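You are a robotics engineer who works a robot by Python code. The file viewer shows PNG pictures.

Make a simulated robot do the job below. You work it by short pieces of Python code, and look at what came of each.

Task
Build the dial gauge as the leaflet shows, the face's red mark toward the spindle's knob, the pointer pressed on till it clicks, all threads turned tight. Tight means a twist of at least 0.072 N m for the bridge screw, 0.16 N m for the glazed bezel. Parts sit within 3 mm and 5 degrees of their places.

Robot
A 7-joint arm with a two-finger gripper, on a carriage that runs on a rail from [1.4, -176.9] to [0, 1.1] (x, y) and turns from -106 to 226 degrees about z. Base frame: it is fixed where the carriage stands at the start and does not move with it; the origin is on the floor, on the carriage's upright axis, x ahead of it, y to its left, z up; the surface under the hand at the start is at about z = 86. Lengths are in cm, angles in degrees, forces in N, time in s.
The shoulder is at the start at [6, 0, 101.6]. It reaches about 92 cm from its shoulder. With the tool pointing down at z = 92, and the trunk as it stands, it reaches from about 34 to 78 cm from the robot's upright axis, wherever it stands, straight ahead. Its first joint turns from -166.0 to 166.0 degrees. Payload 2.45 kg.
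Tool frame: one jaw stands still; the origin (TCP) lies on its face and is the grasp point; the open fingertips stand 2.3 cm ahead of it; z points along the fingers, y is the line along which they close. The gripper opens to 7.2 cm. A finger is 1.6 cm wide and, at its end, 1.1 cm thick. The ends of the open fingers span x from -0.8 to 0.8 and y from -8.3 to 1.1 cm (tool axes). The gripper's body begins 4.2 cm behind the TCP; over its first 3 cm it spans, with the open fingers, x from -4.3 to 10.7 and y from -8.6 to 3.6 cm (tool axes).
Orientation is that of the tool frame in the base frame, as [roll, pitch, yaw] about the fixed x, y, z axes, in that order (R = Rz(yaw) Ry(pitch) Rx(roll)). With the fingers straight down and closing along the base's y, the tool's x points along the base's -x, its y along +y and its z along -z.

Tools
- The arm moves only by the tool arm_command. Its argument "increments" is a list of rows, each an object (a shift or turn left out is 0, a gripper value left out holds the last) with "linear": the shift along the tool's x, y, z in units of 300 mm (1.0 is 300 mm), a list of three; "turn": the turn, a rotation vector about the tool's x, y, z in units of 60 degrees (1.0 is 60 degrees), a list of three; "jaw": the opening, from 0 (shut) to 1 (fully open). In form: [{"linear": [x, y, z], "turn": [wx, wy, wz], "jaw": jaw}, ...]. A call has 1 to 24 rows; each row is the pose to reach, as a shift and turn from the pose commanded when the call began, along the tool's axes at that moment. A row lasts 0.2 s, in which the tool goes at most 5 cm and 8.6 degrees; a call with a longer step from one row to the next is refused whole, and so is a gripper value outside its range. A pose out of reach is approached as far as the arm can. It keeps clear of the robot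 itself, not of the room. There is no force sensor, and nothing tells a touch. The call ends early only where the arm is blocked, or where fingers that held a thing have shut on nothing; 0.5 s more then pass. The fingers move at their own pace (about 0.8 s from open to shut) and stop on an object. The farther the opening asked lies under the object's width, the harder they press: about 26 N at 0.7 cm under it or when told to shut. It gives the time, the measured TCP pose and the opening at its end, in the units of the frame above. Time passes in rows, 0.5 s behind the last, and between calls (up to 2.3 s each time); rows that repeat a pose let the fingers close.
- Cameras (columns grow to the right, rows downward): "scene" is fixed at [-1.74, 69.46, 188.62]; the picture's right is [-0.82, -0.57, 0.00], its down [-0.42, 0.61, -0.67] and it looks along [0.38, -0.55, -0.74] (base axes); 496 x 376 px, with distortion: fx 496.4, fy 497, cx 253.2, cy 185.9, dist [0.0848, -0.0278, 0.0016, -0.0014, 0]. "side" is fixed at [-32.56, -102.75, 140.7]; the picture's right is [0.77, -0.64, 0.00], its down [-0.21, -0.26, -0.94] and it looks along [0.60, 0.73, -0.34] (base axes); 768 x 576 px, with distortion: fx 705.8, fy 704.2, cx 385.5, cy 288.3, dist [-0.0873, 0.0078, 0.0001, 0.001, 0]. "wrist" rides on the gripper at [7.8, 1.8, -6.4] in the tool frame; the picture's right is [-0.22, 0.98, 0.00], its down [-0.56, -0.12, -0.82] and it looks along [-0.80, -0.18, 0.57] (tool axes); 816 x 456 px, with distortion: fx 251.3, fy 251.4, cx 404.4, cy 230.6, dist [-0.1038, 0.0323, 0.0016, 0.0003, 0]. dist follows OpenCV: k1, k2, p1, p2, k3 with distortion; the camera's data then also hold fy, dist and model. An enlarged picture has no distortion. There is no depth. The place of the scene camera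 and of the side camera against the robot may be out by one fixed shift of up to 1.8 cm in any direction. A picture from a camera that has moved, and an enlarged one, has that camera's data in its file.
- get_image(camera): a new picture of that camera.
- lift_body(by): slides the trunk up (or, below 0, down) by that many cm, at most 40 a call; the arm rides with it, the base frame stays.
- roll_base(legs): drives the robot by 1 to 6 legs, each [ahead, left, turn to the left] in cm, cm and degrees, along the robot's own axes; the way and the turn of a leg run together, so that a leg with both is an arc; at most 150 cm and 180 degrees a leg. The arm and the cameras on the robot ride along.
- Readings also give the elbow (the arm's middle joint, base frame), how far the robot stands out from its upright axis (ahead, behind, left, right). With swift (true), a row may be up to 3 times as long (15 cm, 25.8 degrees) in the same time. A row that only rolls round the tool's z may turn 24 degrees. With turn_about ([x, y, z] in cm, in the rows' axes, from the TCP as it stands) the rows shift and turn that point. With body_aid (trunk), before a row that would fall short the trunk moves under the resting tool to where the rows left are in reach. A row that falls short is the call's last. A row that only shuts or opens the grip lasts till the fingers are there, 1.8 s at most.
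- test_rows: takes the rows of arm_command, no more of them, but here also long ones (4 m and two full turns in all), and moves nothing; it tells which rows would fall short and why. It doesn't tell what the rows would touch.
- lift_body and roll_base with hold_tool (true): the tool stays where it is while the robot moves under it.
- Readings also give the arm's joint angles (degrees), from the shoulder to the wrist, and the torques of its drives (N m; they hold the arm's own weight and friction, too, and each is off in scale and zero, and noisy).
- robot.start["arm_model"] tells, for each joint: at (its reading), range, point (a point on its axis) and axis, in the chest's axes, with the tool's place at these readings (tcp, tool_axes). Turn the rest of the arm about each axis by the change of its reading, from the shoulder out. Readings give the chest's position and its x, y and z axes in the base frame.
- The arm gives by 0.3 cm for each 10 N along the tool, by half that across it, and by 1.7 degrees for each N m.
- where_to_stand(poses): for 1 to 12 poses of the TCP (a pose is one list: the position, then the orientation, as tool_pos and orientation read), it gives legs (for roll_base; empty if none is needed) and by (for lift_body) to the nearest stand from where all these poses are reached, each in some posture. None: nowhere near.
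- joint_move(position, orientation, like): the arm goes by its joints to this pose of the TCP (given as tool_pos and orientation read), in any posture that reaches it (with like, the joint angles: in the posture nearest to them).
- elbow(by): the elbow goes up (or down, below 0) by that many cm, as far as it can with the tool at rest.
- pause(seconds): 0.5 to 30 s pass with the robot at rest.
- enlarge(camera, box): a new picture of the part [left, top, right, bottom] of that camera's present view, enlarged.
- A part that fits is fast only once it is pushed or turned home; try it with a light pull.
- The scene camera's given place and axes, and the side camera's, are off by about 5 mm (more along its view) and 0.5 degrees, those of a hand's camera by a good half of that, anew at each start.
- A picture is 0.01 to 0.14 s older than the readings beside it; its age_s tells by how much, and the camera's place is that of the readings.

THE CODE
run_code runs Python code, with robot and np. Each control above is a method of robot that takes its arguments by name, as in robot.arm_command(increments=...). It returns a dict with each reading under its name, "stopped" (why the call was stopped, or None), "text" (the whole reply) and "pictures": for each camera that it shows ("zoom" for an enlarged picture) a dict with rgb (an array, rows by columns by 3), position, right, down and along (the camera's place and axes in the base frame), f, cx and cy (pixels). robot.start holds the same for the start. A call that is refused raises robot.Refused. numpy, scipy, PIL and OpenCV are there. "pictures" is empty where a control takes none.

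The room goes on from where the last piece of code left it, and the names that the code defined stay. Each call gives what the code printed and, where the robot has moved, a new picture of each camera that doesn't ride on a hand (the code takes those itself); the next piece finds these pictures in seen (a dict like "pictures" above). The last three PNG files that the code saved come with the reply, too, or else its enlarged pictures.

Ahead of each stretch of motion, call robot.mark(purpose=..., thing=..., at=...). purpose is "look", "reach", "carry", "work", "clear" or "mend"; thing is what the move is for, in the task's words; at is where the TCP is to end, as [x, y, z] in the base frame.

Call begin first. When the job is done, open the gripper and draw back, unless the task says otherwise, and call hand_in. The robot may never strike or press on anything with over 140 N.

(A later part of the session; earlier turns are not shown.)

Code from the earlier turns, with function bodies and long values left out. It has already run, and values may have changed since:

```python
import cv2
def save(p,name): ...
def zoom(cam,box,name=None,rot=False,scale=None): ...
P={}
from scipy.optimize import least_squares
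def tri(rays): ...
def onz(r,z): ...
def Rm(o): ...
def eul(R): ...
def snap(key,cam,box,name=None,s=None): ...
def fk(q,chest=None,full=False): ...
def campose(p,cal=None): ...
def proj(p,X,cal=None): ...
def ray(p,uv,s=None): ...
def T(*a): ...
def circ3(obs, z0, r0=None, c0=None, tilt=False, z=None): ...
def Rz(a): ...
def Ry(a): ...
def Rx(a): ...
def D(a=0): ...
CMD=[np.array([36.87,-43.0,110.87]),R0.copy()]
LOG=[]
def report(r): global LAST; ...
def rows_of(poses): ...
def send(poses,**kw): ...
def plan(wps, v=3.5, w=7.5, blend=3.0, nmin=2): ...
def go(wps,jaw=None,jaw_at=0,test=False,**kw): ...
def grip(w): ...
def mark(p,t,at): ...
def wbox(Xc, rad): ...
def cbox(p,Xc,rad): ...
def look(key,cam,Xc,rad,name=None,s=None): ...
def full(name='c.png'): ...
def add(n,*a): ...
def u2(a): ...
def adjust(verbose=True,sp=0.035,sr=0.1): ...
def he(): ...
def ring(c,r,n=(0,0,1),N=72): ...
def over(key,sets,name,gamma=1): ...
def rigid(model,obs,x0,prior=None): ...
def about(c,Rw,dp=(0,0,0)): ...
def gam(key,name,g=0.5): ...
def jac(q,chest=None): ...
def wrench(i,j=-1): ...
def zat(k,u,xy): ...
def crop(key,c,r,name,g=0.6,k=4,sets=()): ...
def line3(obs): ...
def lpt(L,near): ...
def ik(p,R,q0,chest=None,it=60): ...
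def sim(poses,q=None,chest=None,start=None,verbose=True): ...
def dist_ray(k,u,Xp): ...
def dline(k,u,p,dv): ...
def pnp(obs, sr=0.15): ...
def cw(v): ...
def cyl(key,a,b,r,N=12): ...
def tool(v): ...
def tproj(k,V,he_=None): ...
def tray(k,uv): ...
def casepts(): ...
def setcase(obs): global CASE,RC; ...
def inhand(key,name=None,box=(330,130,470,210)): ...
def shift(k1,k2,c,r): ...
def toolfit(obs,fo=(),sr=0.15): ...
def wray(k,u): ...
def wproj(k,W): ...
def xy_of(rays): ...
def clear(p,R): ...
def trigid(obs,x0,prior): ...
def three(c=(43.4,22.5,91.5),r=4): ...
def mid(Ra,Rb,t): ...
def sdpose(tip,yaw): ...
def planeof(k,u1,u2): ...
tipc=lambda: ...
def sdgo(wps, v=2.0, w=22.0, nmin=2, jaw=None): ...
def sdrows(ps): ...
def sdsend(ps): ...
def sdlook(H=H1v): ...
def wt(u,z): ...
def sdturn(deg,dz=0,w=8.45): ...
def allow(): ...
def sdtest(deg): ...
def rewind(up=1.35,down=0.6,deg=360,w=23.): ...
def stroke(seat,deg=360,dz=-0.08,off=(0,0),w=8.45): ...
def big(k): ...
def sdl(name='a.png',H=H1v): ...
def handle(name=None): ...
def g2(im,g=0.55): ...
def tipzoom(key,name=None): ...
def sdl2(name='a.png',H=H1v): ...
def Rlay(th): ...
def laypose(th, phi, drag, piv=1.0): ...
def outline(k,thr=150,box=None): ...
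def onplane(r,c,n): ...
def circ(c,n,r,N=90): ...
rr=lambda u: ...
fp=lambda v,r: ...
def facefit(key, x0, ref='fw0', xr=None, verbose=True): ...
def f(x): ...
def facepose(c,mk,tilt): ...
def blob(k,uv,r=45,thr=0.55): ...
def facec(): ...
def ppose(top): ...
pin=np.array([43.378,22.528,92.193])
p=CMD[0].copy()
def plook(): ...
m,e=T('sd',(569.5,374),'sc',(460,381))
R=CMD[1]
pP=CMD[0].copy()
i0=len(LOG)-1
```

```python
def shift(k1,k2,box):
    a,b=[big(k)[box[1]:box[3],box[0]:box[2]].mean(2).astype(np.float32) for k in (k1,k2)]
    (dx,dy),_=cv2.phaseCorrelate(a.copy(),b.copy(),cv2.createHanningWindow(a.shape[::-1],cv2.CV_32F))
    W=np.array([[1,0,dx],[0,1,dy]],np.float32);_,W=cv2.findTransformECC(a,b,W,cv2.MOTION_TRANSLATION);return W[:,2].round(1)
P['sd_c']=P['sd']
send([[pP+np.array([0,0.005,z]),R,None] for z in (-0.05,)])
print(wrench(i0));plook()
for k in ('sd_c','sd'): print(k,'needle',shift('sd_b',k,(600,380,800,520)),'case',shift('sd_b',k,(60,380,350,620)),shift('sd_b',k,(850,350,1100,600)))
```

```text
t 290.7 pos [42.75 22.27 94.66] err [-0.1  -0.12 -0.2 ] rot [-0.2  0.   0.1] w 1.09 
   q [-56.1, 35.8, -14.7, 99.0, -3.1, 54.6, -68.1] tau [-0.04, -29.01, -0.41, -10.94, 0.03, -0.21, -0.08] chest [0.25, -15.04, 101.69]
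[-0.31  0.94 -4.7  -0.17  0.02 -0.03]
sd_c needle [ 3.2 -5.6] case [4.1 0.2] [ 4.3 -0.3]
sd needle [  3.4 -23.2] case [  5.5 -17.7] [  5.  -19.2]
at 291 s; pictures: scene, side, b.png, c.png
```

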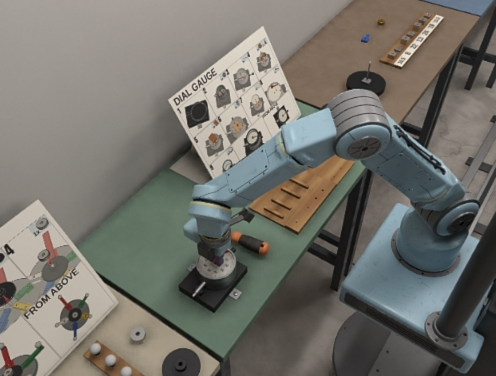

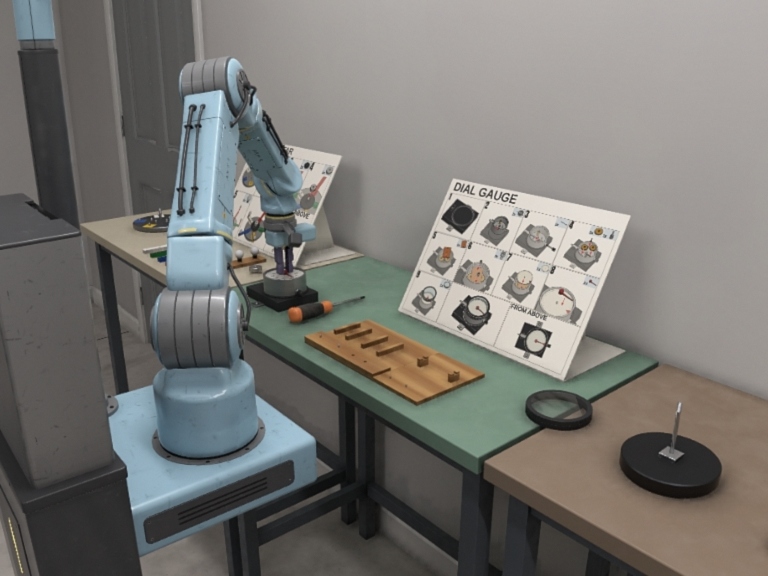

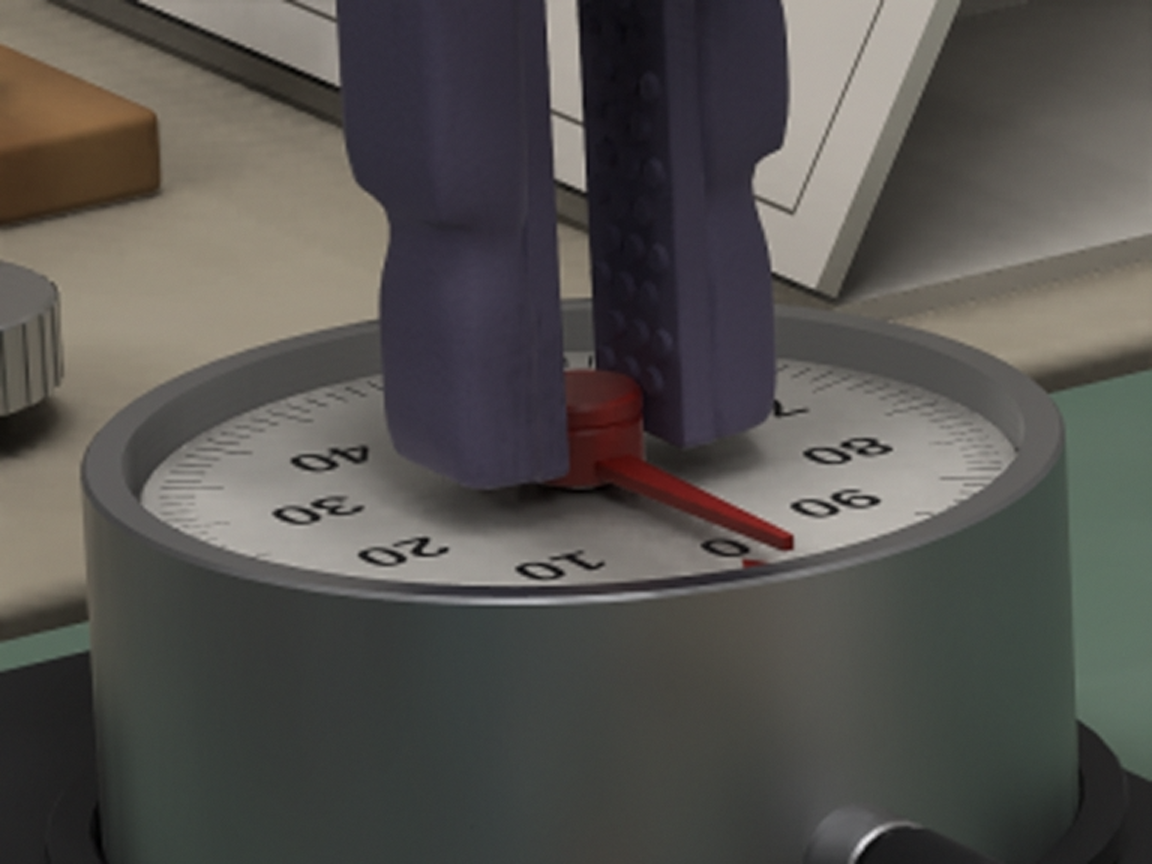

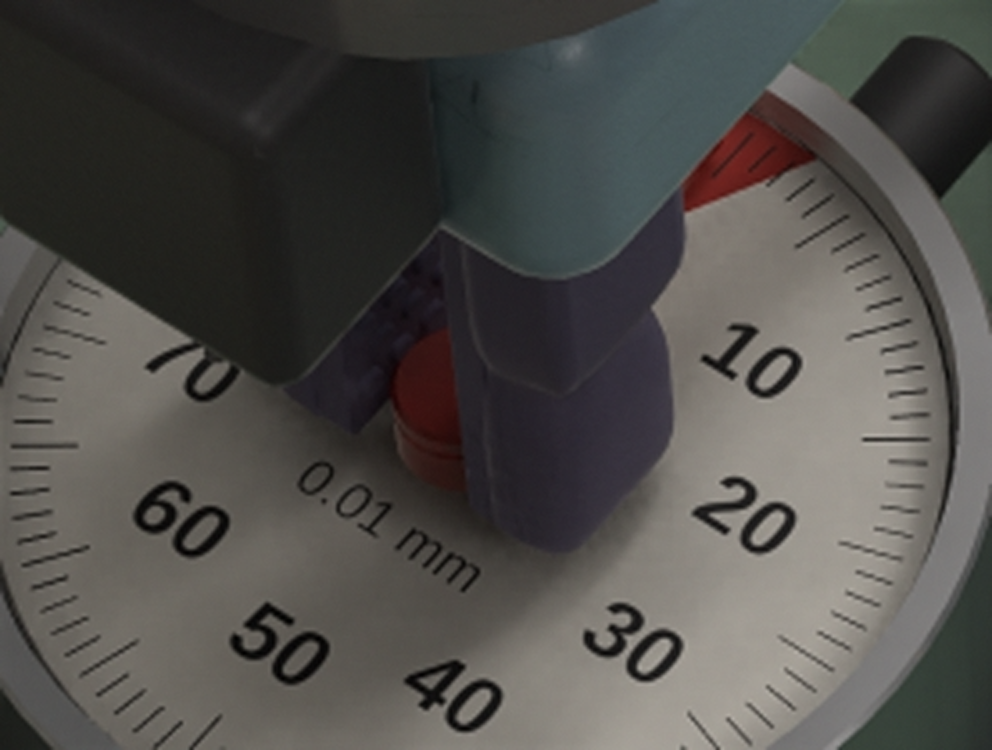

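```python
mark('work','pointer',pP+[0,0,-0.52])
send([[pP+np.array([0,0.005,z]),R,None] for z in (-0.3,-0.52)])
mark('clear','pointer',CMD[0]+[0,0,2])
grip(2.6)
snap('w','wrist',(330,60,470,210),'a.png')
look('bsd','side',(49,-46.2,87),5,'b.png');look('bsc','scene',(49,-46.2,87),6,'c.png')
```

```text
t 291.5 pos [42.79 22.49 94.43] err [-0.06  0.1   0.04] rot [-0.1 -0.1  0.1] w 1.09 
   q [-56.0, 36.1, -14.6, 99.1, -2.8, 54.0, -68.0] tau [-0.31, -25.66, -0.01, -9.21, -0.08, -0.23, -0.01] chest [0.23, -15.05, 101.7]
t 292.1 pos [42.81 22.42 94.23] err [-0.04  0.03 -0.16] rot [-0.1 -0.1  0.1] w 2.6 
   q [-56.0, 36.2, -14.6, 99.1, -2.7, 53.8, -67.9] tau [-0.28, -25.71, -0.33, -9.78, -0.04, -0.02, -0.15] chest [0.24, -15.04, 101.69]
at 292 s; pictures: scene, side, a.png, b.png, c.png
```

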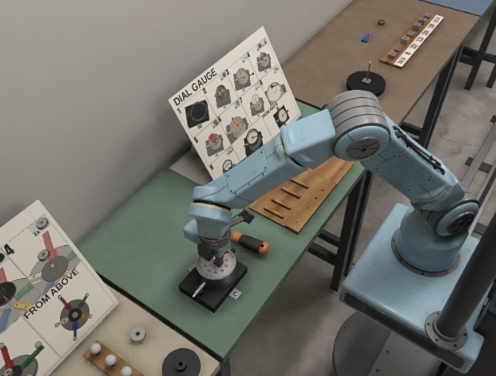

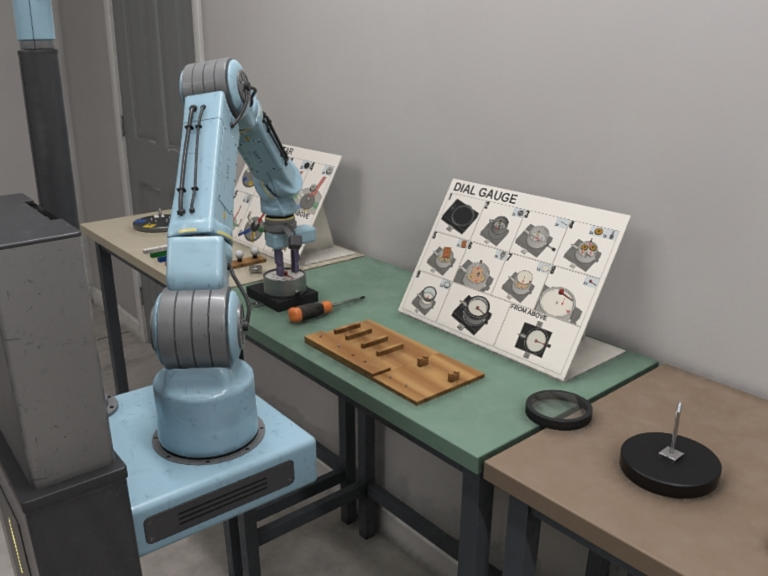

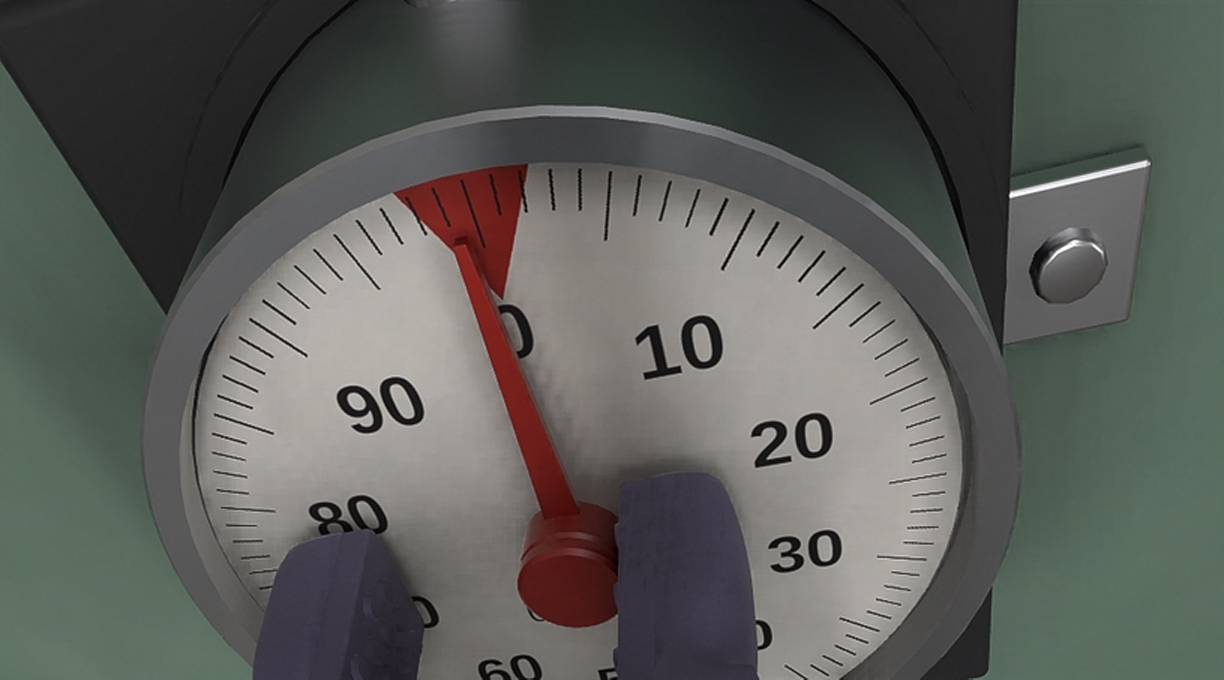

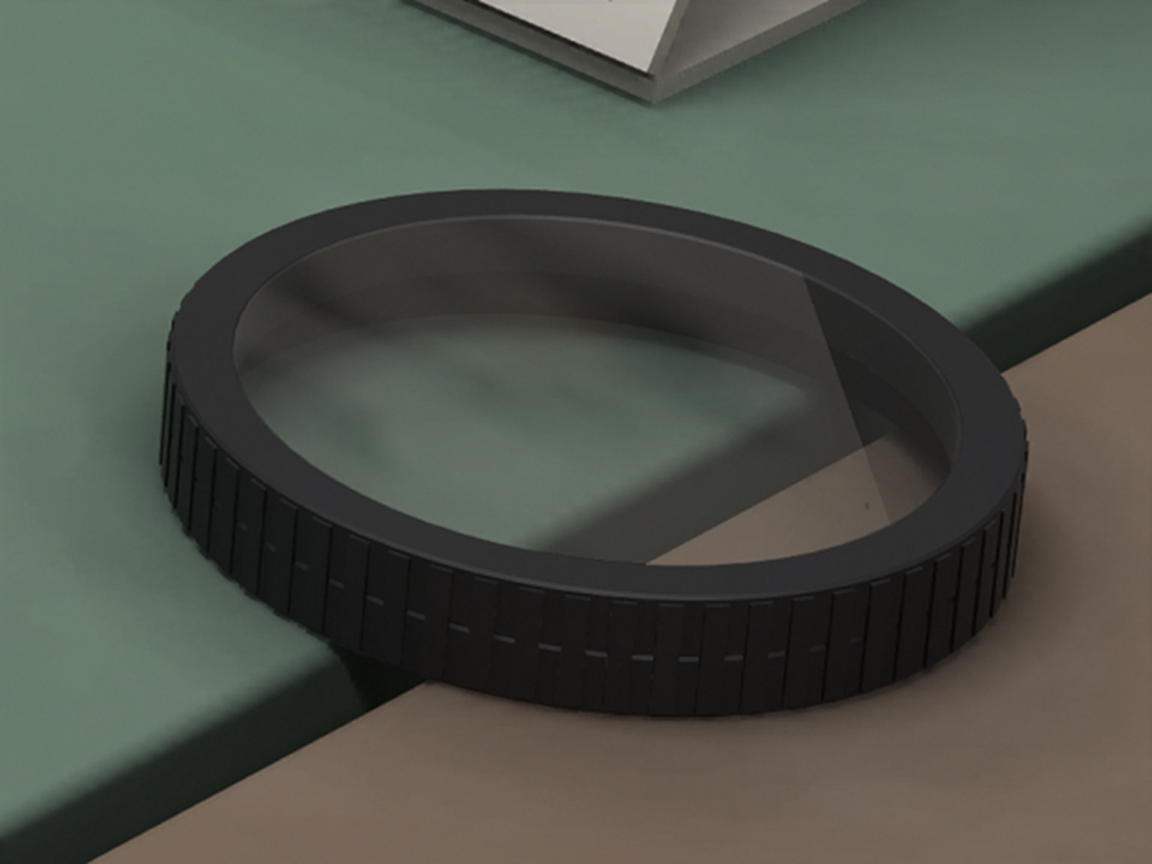

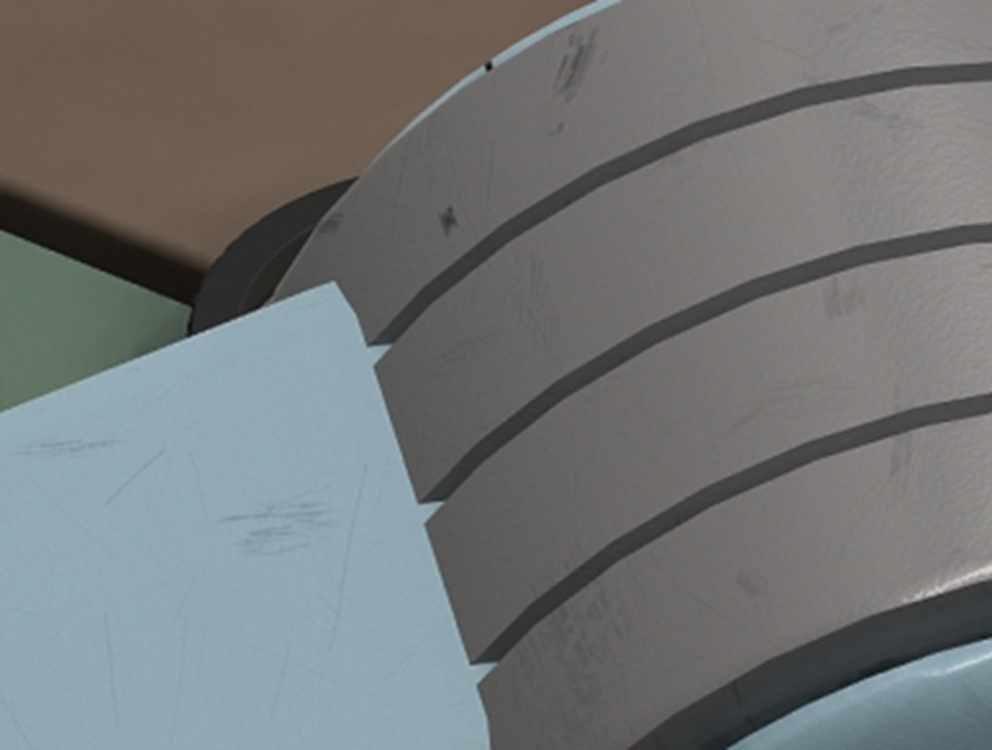

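```python
bo=[(170,345),(205,268),(300,214),(400,194),(510,189),(650,202),(800,243),(920,304),(1000,372),(1023,440),(980,530),(850,584),(700,596),(500,572),(320,507),(200,415)]
bi=[(233,352),(290,264),(400,224),(520,215),(660,230),(803,273),(900,332),(961,425),(920,508),(800,556),(690,566),(500,540),(350,484),(260,412)]
bb=[(690,717),(560,709),(430,682),(300,626),(200,548),(830,703),(950,653),(1005,595)]
def f(x): return [np.linalg.norm(onz(ray('bsd',u),x[2])[:2]-x[:2])-x[3] for u in bo]+[np.linalg.norm(onz(ray('bsd',u),x[2])[:2]-x[:2])-x[4] for u in bi]+[np.linalg.norm(onz(ray('bsd',u),85.97)[:2]-x[:2])-x[5] for u in bb]
s=least_squares(f,[49,-46.2,87.5,4.95,4.15,5],loss='soft_l1',f_scale=0.03);print(s.x,np.abs(s.fun).max())
BC=s.x[:3].copy()
im=g2(big('bsd'),0.5);save(im,'a.png')
print([k for k in robot.start.keys()])
```

```text
[ 49.044 -46.297  87.572   4.977   4.264   4.983] 0.08250463364600424
['stopped', 'text', 'clock', 'tool_pos', 'orientation', 'gripper_width', 'joint angles', 'joint torques', 'elbow', 'trunk travel left (down, up)', 'robot x, y, heading', 'stands out', 'chest position', 'chest axes', 'pictures', 'arm_model']
at 292 s; pictures: a.png
```

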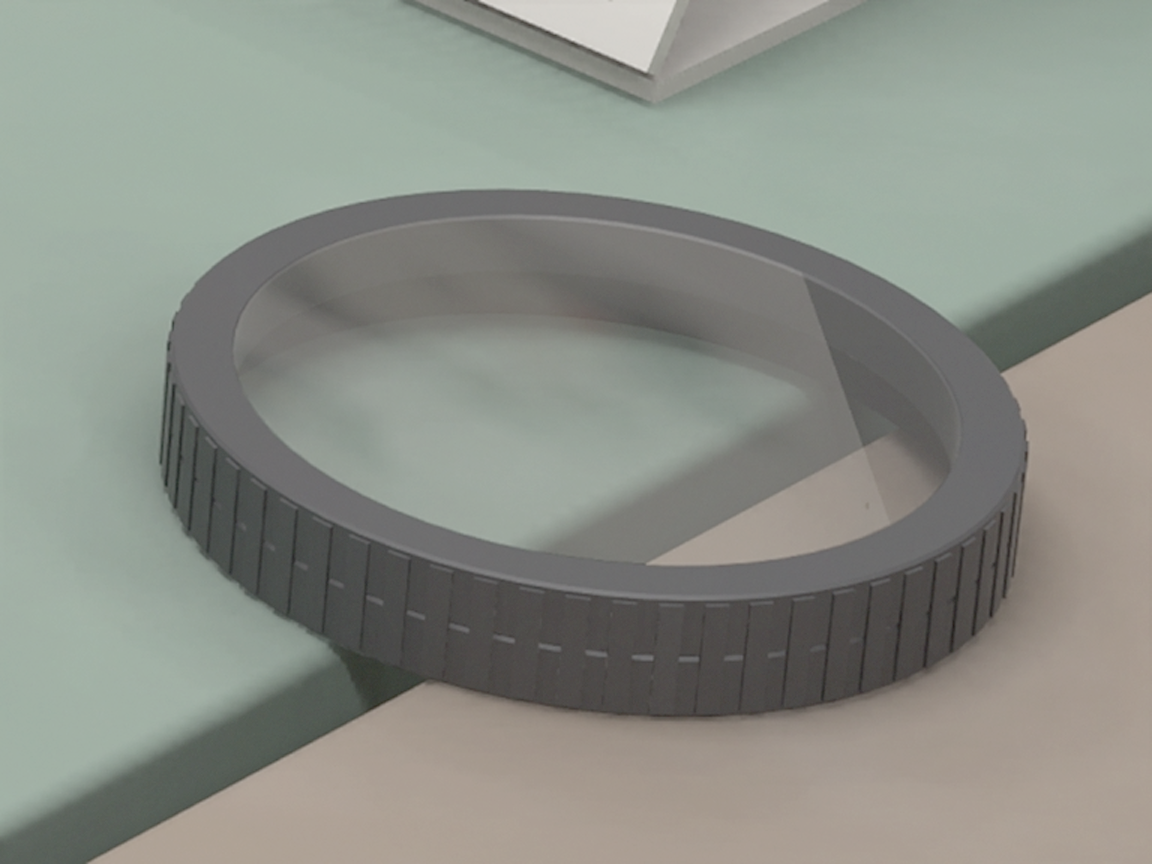

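```python
RB=D(0);gB=np.array([BC[0]+4.17,BC[1]+3.6,88.5]);preB=gB+[0.6,0,1.0]
p0=CMD[0]+0.35*CMD[1][:,1]
wps=[(p0+[0,0,0.1],CMD[1]),(p0+[0,0,2.6],CMD[1]),(np.array([45,10,97.]),D(72)),(preB+[0,1.5,2.6],RB),(preB,RB)]
ps=[[p0+[0,0,0.1],CMD[1],None],[p0+[0,0,1.2],CMD[1],None]]+plan(wps,v=4.3,w=8.4,blend=1.2)[1:];ps[7][2]=7.2
print(min(min(clear(p,R).values()) for p,R,_ in ps),[p.round(1) for p,_,_ in ps[:4]+ps[-4:]]);sim(wps)
mark('reach','glazed bezel',gB)
send(ps)
snap('w','wrist',(130,0,470,200),'a.png');look('sd','side',(50,-46.2,87),6,'b.png');look('csc','scene',(43.45,22.5,91),7,'c.png');look('csd','side',(43.45,22.5,91.7),4)
```

```text
3.6 [array([42.5, 22.4, 94.5]), array([42.5, 22.4, 95.6]), array([42.9, 20.4, 97. ]), array([43.7, 16.3, 97. ]), array([ 52.9, -36.1,  92.6]), array([ 53.6, -40.1,  92.2]), array([ 53.8, -42. ,  90.7]), array([ 53.8, -42.7,  89.5])]
[42.504 22.39  94.49 ] [-56.  36. -15. 100.  -2.  54. -68.] elbow [ 22.   7. 132.] wrist [ 42.  22. 113.] 
[42.504 22.39  96.99 ] [-56.  34. -15.  98.  -4.  58. -68.] elbow [ 21.   6. 133.] wrist [ 42.  22. 115.] 
[45. 10. 97.] [-49.  28. -21. 111.   0.  51. -65.] elbow [ 22.   1. 136.] wrist [ 45.  10. 115.] 
[ 53.814 -41.197  92.1  ] [  5.  45. -36.  96.  17.  59. -71.] elbow [ 37. -20. 128.] wrist [ 54. -41. 110.] 
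[ 53.814 -42.697  89.5  ] [  8.  48. -35.  95.  19.  57. -72.] elbow [ 38. -22. 127.] wrist [ 54. -43. 108.] 
t 296.5 pos [ 54.04 -42.7   89.72] err [ 0.23 -0.    0.22] rot [-0.1  0.3  0. ] w 7.22 
   q [7.8, 47.4, -34.4, 94.3, 17.9, 57.2, -71.5] tau [-0.3, -28.61, -2.08, -8.13, 0.03, -0.19, -0.11] chest [0.25, -15.06, 101.69]
at 296 s; pictures: scene, side, a.png, b.png, c.png
```

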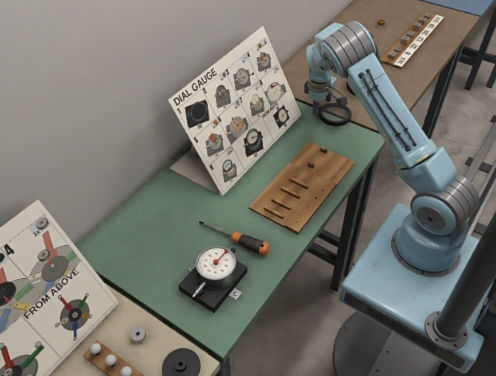

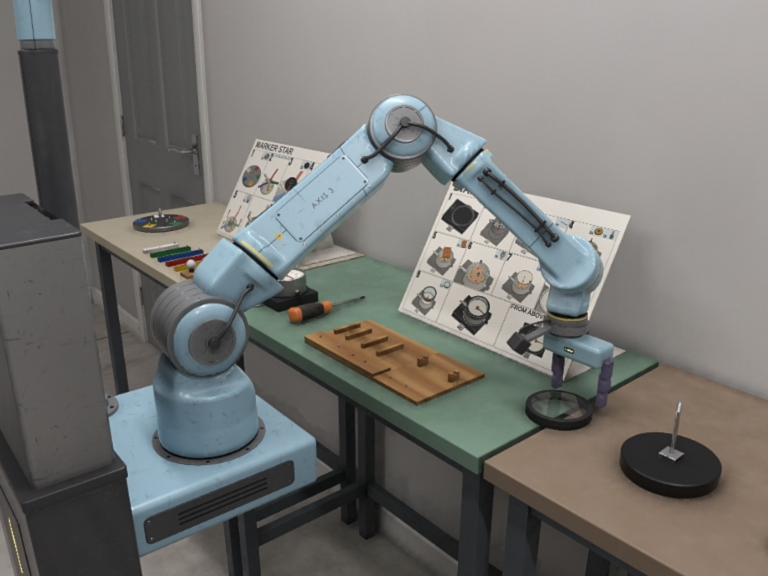

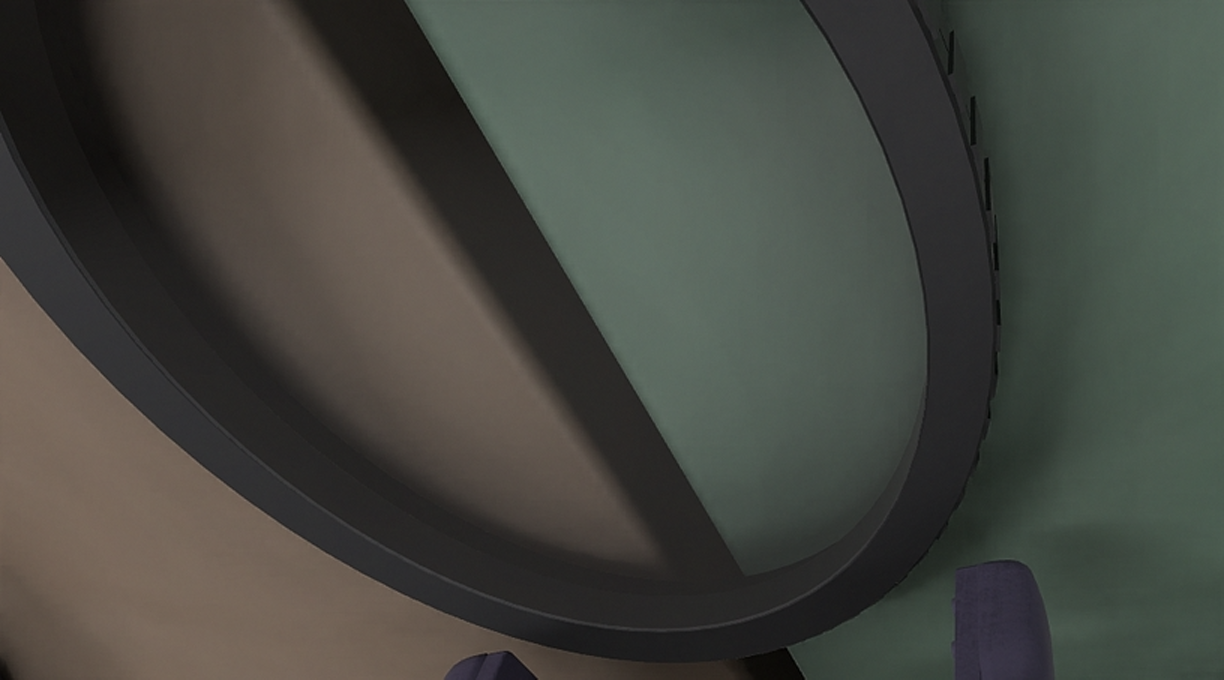

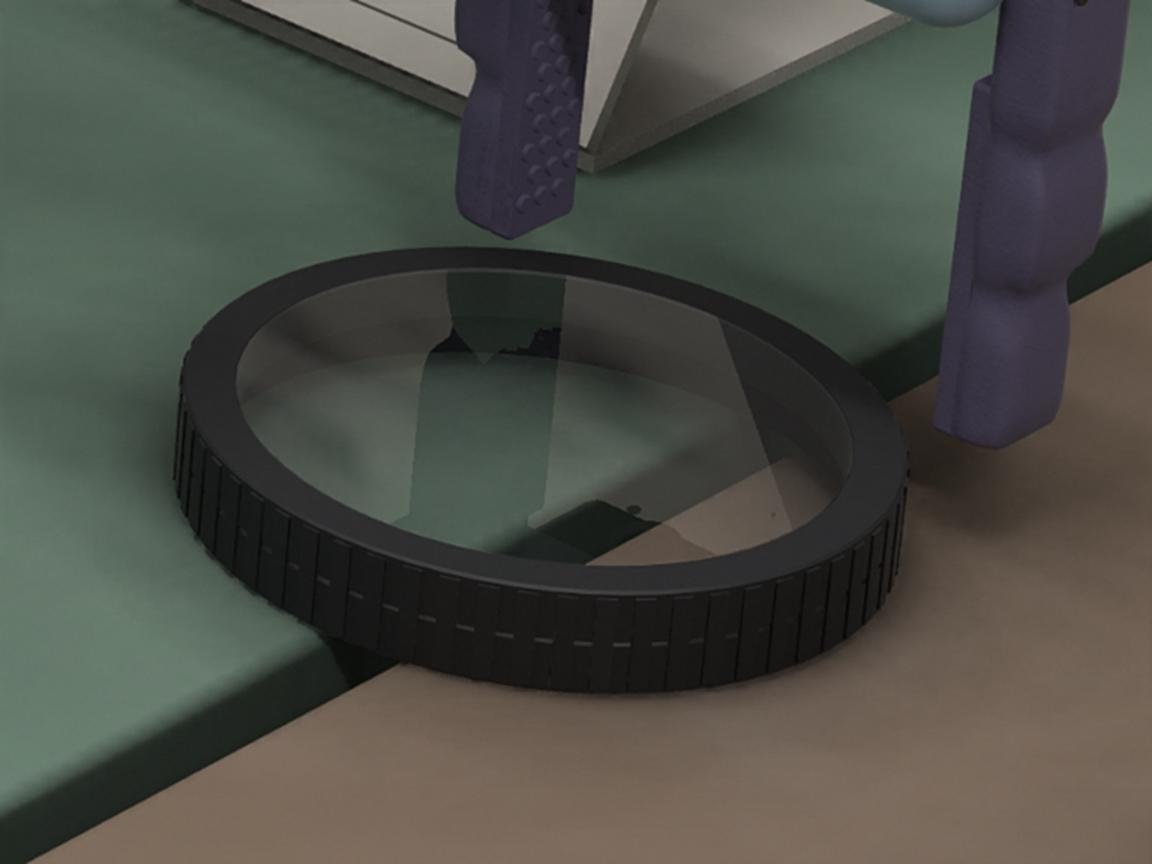

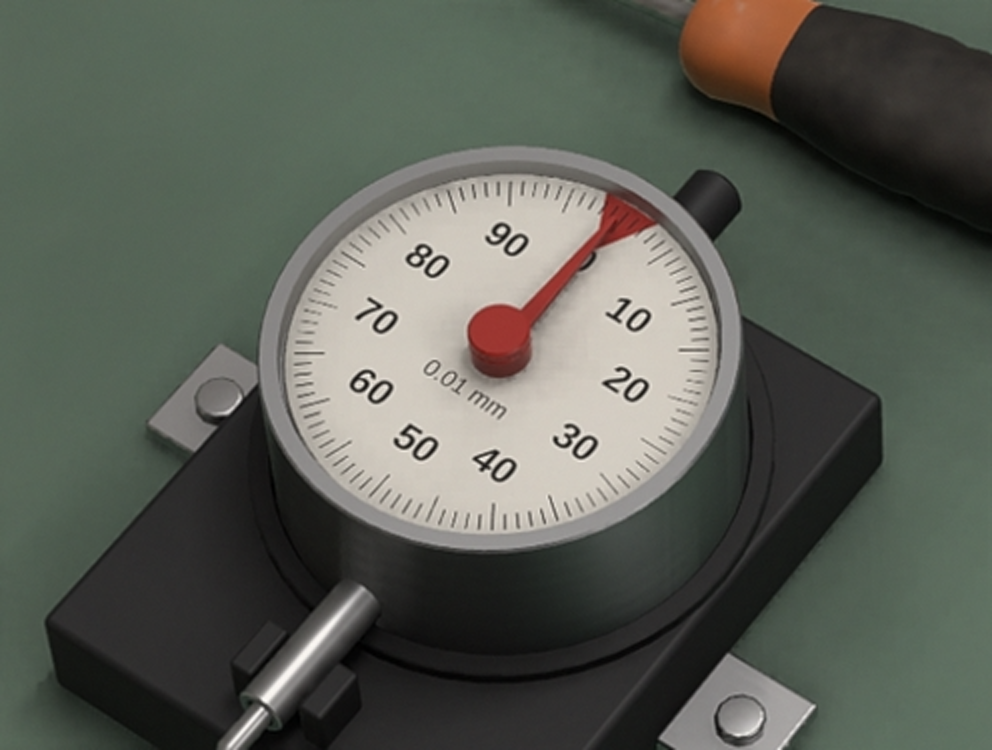

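```python
wo=[(0,258),(100,370),(200,465),(300,538),(400,592),(520,641),(660,661),(800,640),(900,582),(970,470),(992,330),(975,180),(912,5)]
wi=[(0,122),(60,243),(150,358),(270,473),(400,561),(530,613),(660,631),(780,608),(870,538),(921,430),(927,330),(905,205),(860,95),(805,0)]
def bezfit(k,wo,wi,x0,free=False):
    def f(x):
        n=np.array([x[3],x[4],1.]);g=lambda u:np.linalg.norm(onplane(tray(k,u),x[:3],n)-x[:3])
        return [g(u)-RBO for u in wo]+[g(u)-RBI for u in wi]+([] if free else [x[3]*10,x[4]*10])
    s=least_squares(f,np.r_[x0,0,0],loss='soft_l1',f_scale=0.03);print('bezel in tool',s.x,s.fun.round(2));return s.x
RBO,RBI=4.977,4.264
xb=bezfit('w',wo,wi,[4.8,-3.6,2.0])
w=7.21
TP,TR=toolfit([],[((0.745,0.07,2.3),'sd',(508,239)),((-0.745,0.07,2.3),'sd',(573,211)),((0.745,-w-.07,2.3),'sd',(934,428))]);print(TR.T@(BC-TP))
```

```text
bezel in tool [ 4.833 -3.647  2.209 -0.002 -0.001] [-0.01 -0.05 -0.01  0.01 -0.03  0.04 -0.04 -0.03  0.02 -0.01 -0.03 -0.01  0.   -0.01  0.02 -0.01  0.01  0.06  0.04  0.01  0.01 -0.02 -0.   -0.01
  0.02  0.02  0.03 -0.02 -0.01]
tool [ 53.93  -42.668  89.715] vs cmd [0.116 0.029 0.215] [-0.054  0.098  0.025] res [ 2.   0.7 -1.2 -0.6 -0.8  0.2]
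[ 4.884 -3.625  2.155]
at 296 s; pictures: none, as the robot has not moved
```

```python
R=CMD[1];p=CMD[0].copy()
send([[p+R@np.array(v),R,None] for v in ([0.05,-0.02,0.5],[0.2,-0.04,1.1],[0.5,-0.04,1.2],[0.72,-0.04,1.2])])
snap('w1','wrist',(130,0,470,200));look('sd1','side',(50,-46.2,87),6,'c.png')
grip(6.75)
snap('w','wrist',(130,0,470,200),'a.png');look('sd2','side',(50,-46.2,87),6,'b.png')
print(shift('sd','sd1',(150,240,450,600)),shift('sd1','sd2',(150,240,450,600)))
```

```text
t 297.5 pos [ 53.15 -42.84  88.65] err [ 0.06 -0.1   0.35] rot [-0.2  0.3  0. ] w 7.22 
   q [8.5, 47.7, -33.7, 96.0, 19.3, 54.8, -72.1] tau [0.14, -28.39, -2.53, -8.4, -0.06, -0.13, -0.16] chest [0.23, -15.04, 101.69]
t 298.1 pos [ 53.13 -42.72  88.63] err [0.04 0.02 0.33] rot [-0.2  0.3  0.1] w 6.81 
   q [8.5, 47.8, -33.6, 96.0, 19.4, 54.6, -72.1] tau [-0.05, -28.77, -2.6, -8.19, -0.05, -0.08, -0.09] chest [0.24, -15.04, 101.69]
[0.2 4. ] [-14.1  -0.3]
at 298 s; pictures: scene, side, c.png, a.png, b.png
```

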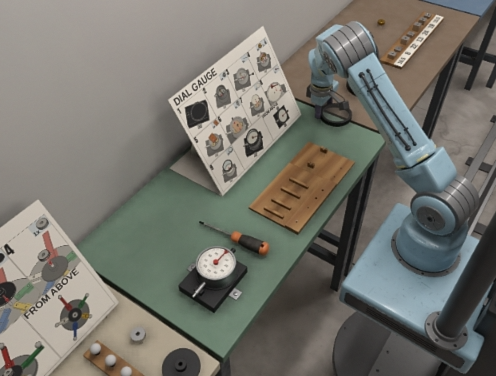

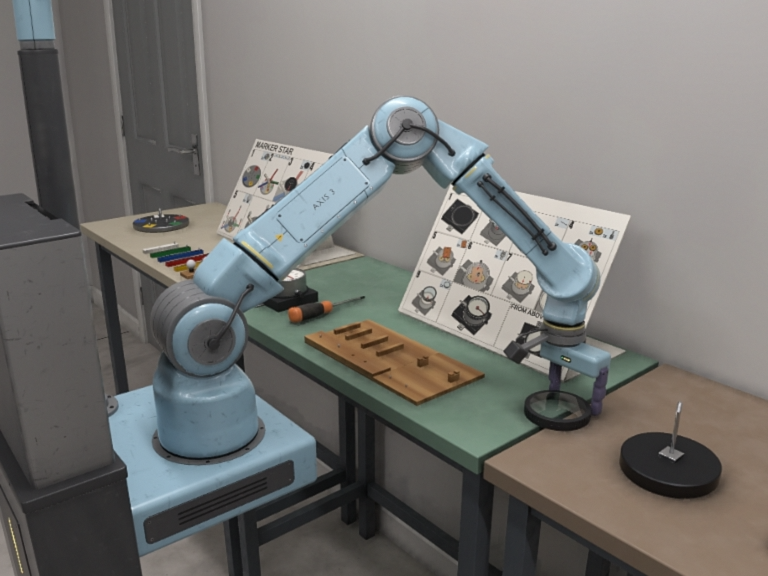

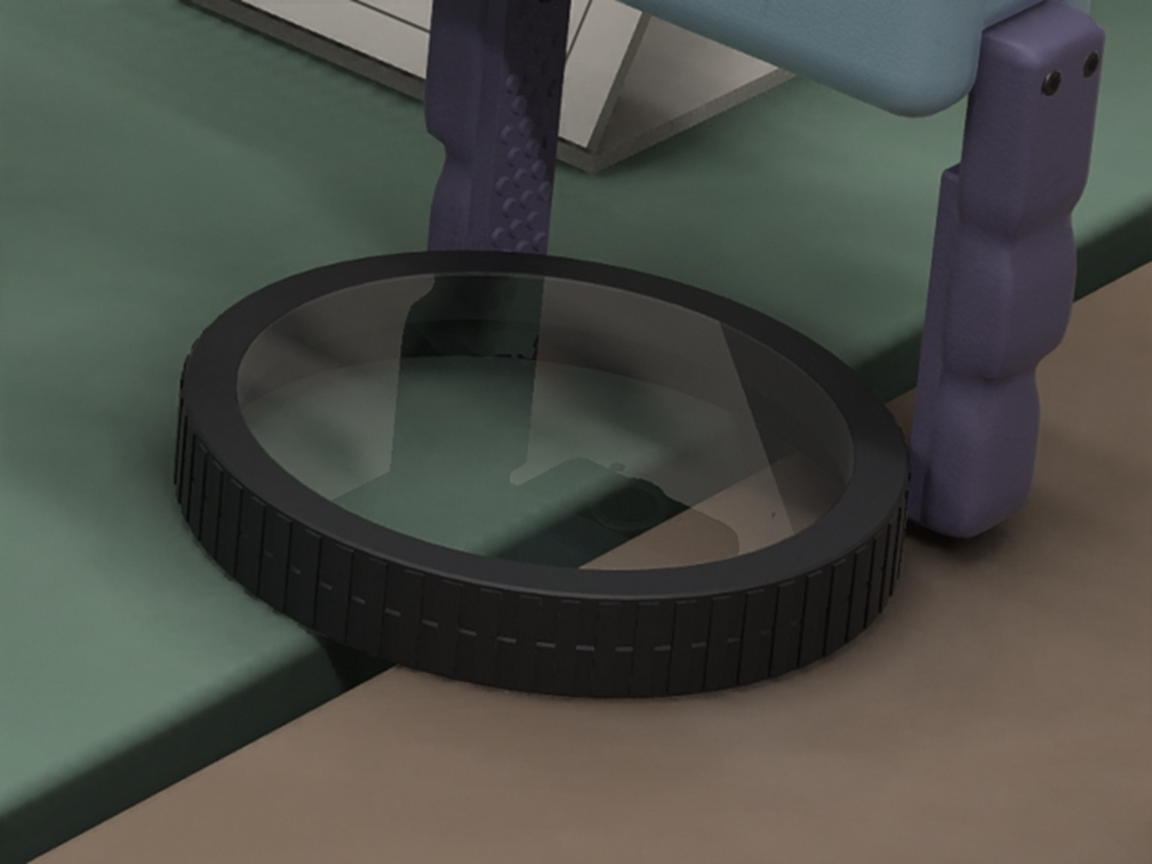

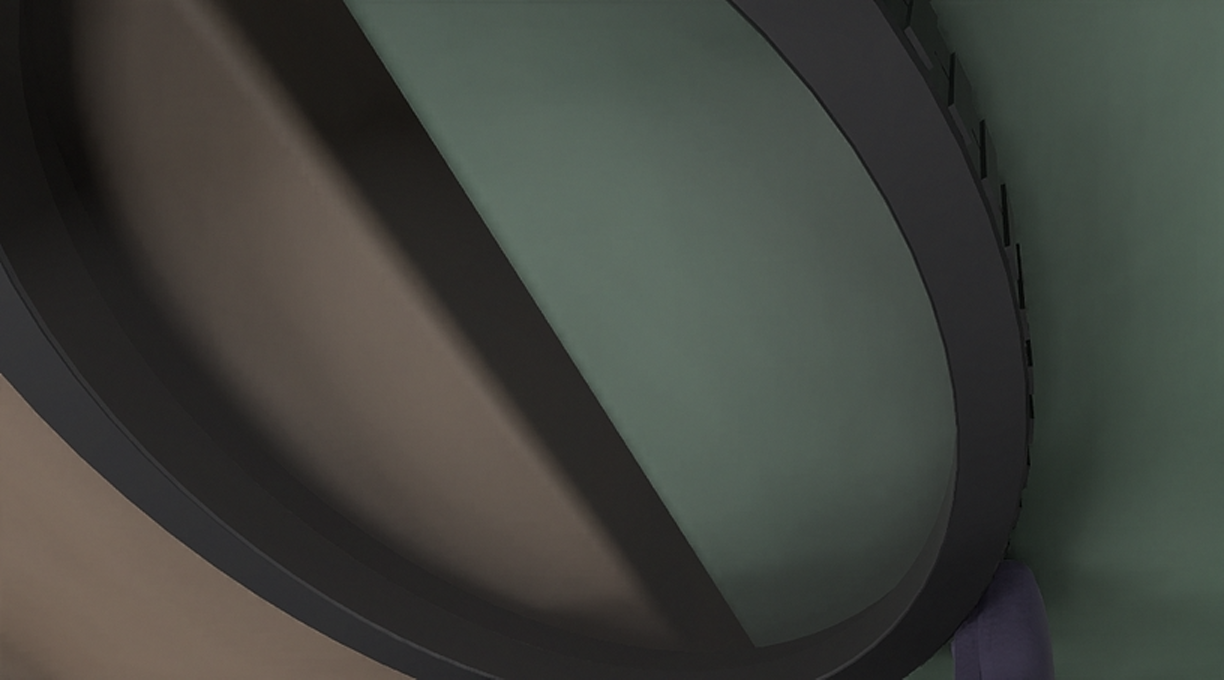

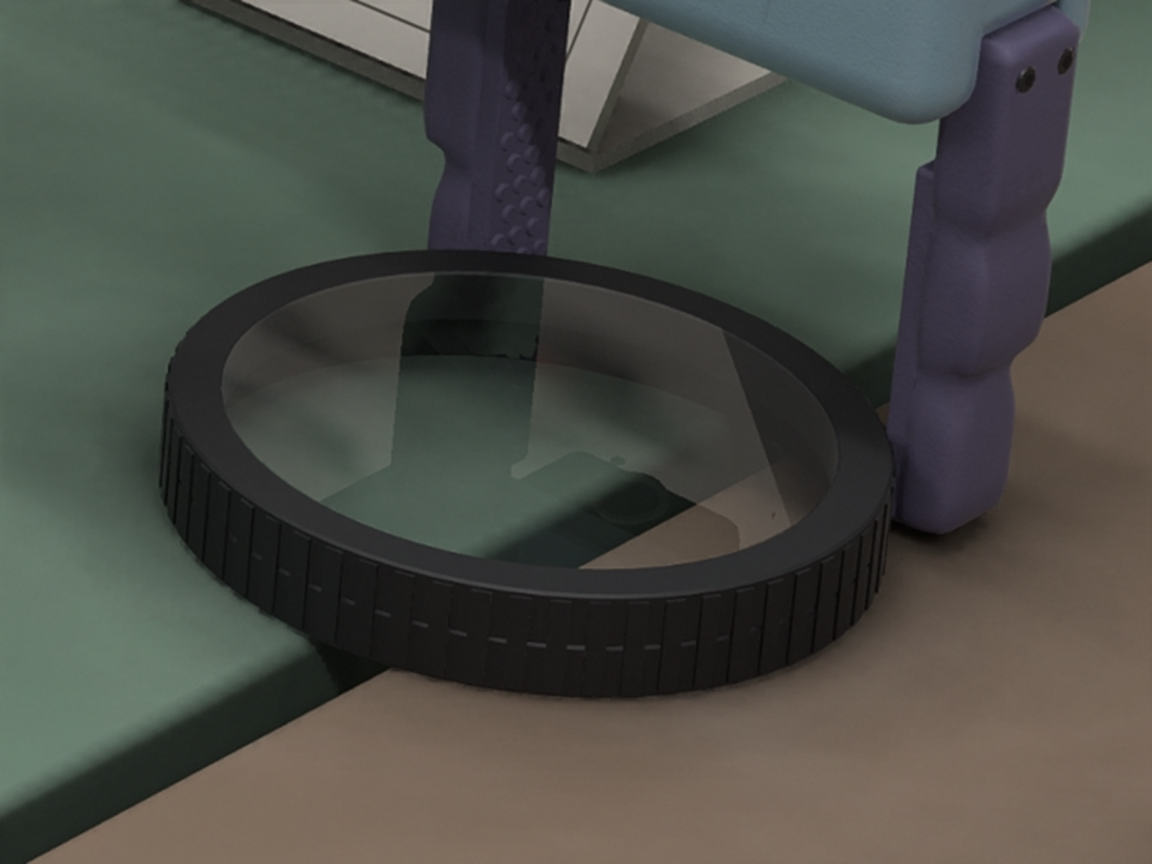

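```python
wo=[(0,373),(80,463),(180,552),(280,622),(380,679),(903,679),(970,615),(1012,520),(1029,410),(1005,250),(950,120),(877,0)]
wi=[(0,252),(70,362),(160,466),(280,568),(400,640),(495,679),(822,679),(900,613),(945,530),(957,430),(925,285),(860,160),(790,65),(727,0)]
xb=bezfit('w',wo,wi,[4.3,-3.4,1.0]);print(np.hypot(xb[0]-.8,xb[1]),np.hypot(xb[0]-.8,xb[1]+6.81))
def RHz(h,pitch=0): return Rz(h)@Ry(pitch)@np.array([[0,0,1],[-1,0,0],[0,-1,0.]])
pk=np.array([24.5,-46.1,85.8])
for q0 in ([70,55,0,135,-40,-100,60],[70,55,0,135,-40,-100,-100],[70,55,0,135,140,100,-100],[70,55,0,135,140,100,60]):
    q=ik(pk,RHz(0),q0,it=200);print(q.round(0),(fk(q)[0]-pk).round(2))
q=ik(pk,RHz(0),[70,55,0,135,-40,-100,60],it=200)
carry=[([26.8,-46.1,86],RHz(0)),([28,-46,93],RHz(0)),([44,-38,106],RHz(-5)),([53,-15,112],RHz(0)),([46,10,104],RHz(5)),([37,21.5,97],RHz(0)),([36.4,22.5,92],RHz(0))]
sim(carry,q=q)
look('sd3','side',(32,-46.2,86),6,'b.png');look('sc3','scene',(32,-46.2,86),8,'c.png')
```

```text
bezel in tool [ 4.31  -3.428  1.017 -0.003 -0.004] [-0.02  0.04  0.12  0.2   0.33  0.01  0.02 -0.02  0.01  0.02  0.01  0.01 -0.02 -0.04 -0.05 -0.04 -0.02 -0.01  0.   -0.06 -0.03 -0.01 -0.01 -0.01
  0.01  0.01 -0.03 -0.04]
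4.905740499672989 4.874201375162268
[  68.   65.  -23.  137.  -24. -150.  -45.] [-0.  0.  0.]
[  91.   61.    1.  137.  -55. -108.  -73.] [-0. -0.  0.]
[128.  75.  42. 137.  67.  52.  62.] [-0. -0.  0.]
[ 88.  61.  -2. 137.  54. 112.  35.] [0. 0. 0.]
[ 26.8 -46.1  86. ] [  66.   64.  -22.  137.  -22. -148.  -45.] elbow [ 21. -50. 116.] wrist [  9. -46.  86.] 
[ 28 -46  93] [  62.   52.  -25.  141.  -24. -144.  -40.] elbow [ 21. -46. 124.] wrist [ 10. -46.  93.] 
[ 44 -38 106] [  28.   25.  -23.  147.   -8. -109.  -41.] elbow [ 24. -26. 137.] wrist [ 26. -36. 106.] 
[ 53 -15 112] [ -7.  13.  -8. 145.  22. -80. -65.] elbow [ 19. -14. 140.] wrist [ 35. -15. 112.] 
[ 46  10 104] [ -39.   29.    9.  142.   75. -104.  -67.] elbow [ 24.   0. 135.] wrist [ 28.   8. 104.] 
[37.  21.5 97. ] [ -62.   44.   11.  129.  108. -116.  -61.] elbow [ 20.  13. 128.] wrist [19. 21. 97.] 
[36.4 22.5 92. ] [ -65.   52.    9.  126.  110. -118.  -55.] elbow [ 20.  16. 124.] wrist [18. 22. 92.]
at 298 s; pictures: b.png, c.png
```

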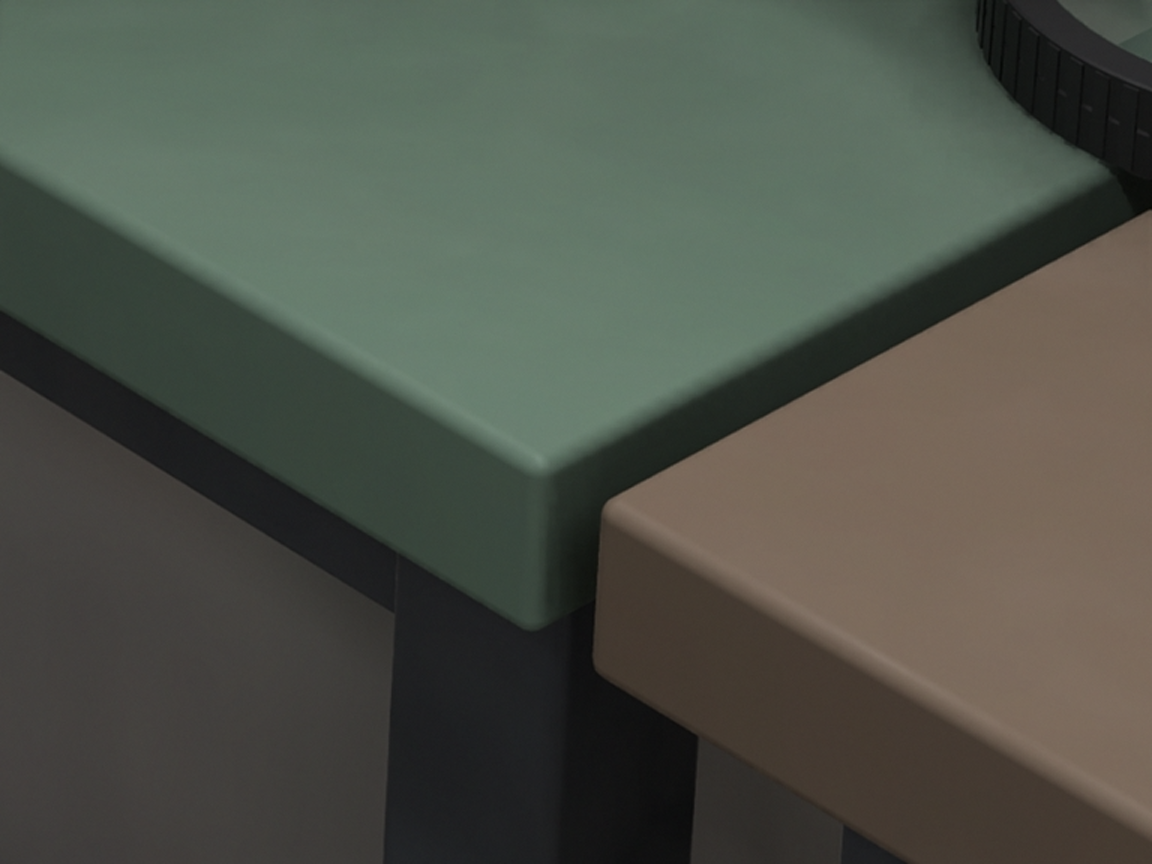

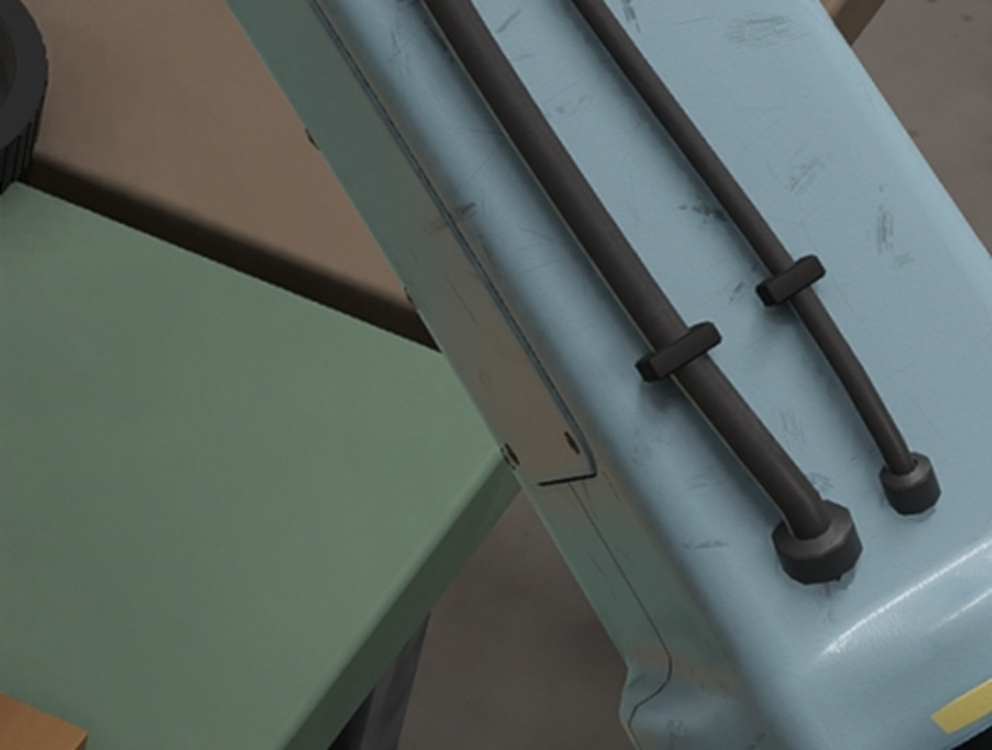

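```python
print(onz(ray('sd3',(540,468)),85.9),onz(ray('sd3',(606,508)),85.9),onz(ray('sd3',(0,158)),85.9),onz(ray('sc3',(400,600)),85.9))
cur=CMD[0]+CMD[1]@xb[:3];print(cur)
tgt=CMD[0]+np.array([30.3-1.7+4.98-cur[0],0,0.05])
sim([(tgt,RB)])
mark('work','glazed bezel',tgt)
go([(tgt,RB)],v=1.8)
snap('w','wrist',(130,0,470,200),'a.png');look('sd','side',(33.5,-46.2,87),6,'b.png')
```

```text
[ 30.866 -46.607  85.9  ] [ 30.849 -47.903  85.9  ] [ 30.662 -35.336  85.9  ] [ 30.705 -38.671  85.9  ]
[ 48.785 -46.165  87.283]
[ 37.89  -42.737  88.35 ] [ 17.  36. -32. 123.  27.  36. -85.] elbow [ 31. -25. 133.] wrist [ 38. -43. 107.] 
t 300.6 pos [ 38.04 -42.92  88.71] err [ 0.15 -0.18  0.36] rot [-0.1  0.2  0. ] w 6.81 
   q [16.2, 35.5, -31.9, 122.1, 26.0, 36.7, -84.0] tau [-0.17, -21.38, -1.38, -6.78, -0.1, -0.09, -0.07] chest [0.2, -15.03, 101.55]
at 301 s; pictures: scene, side, a.png, b.png
```

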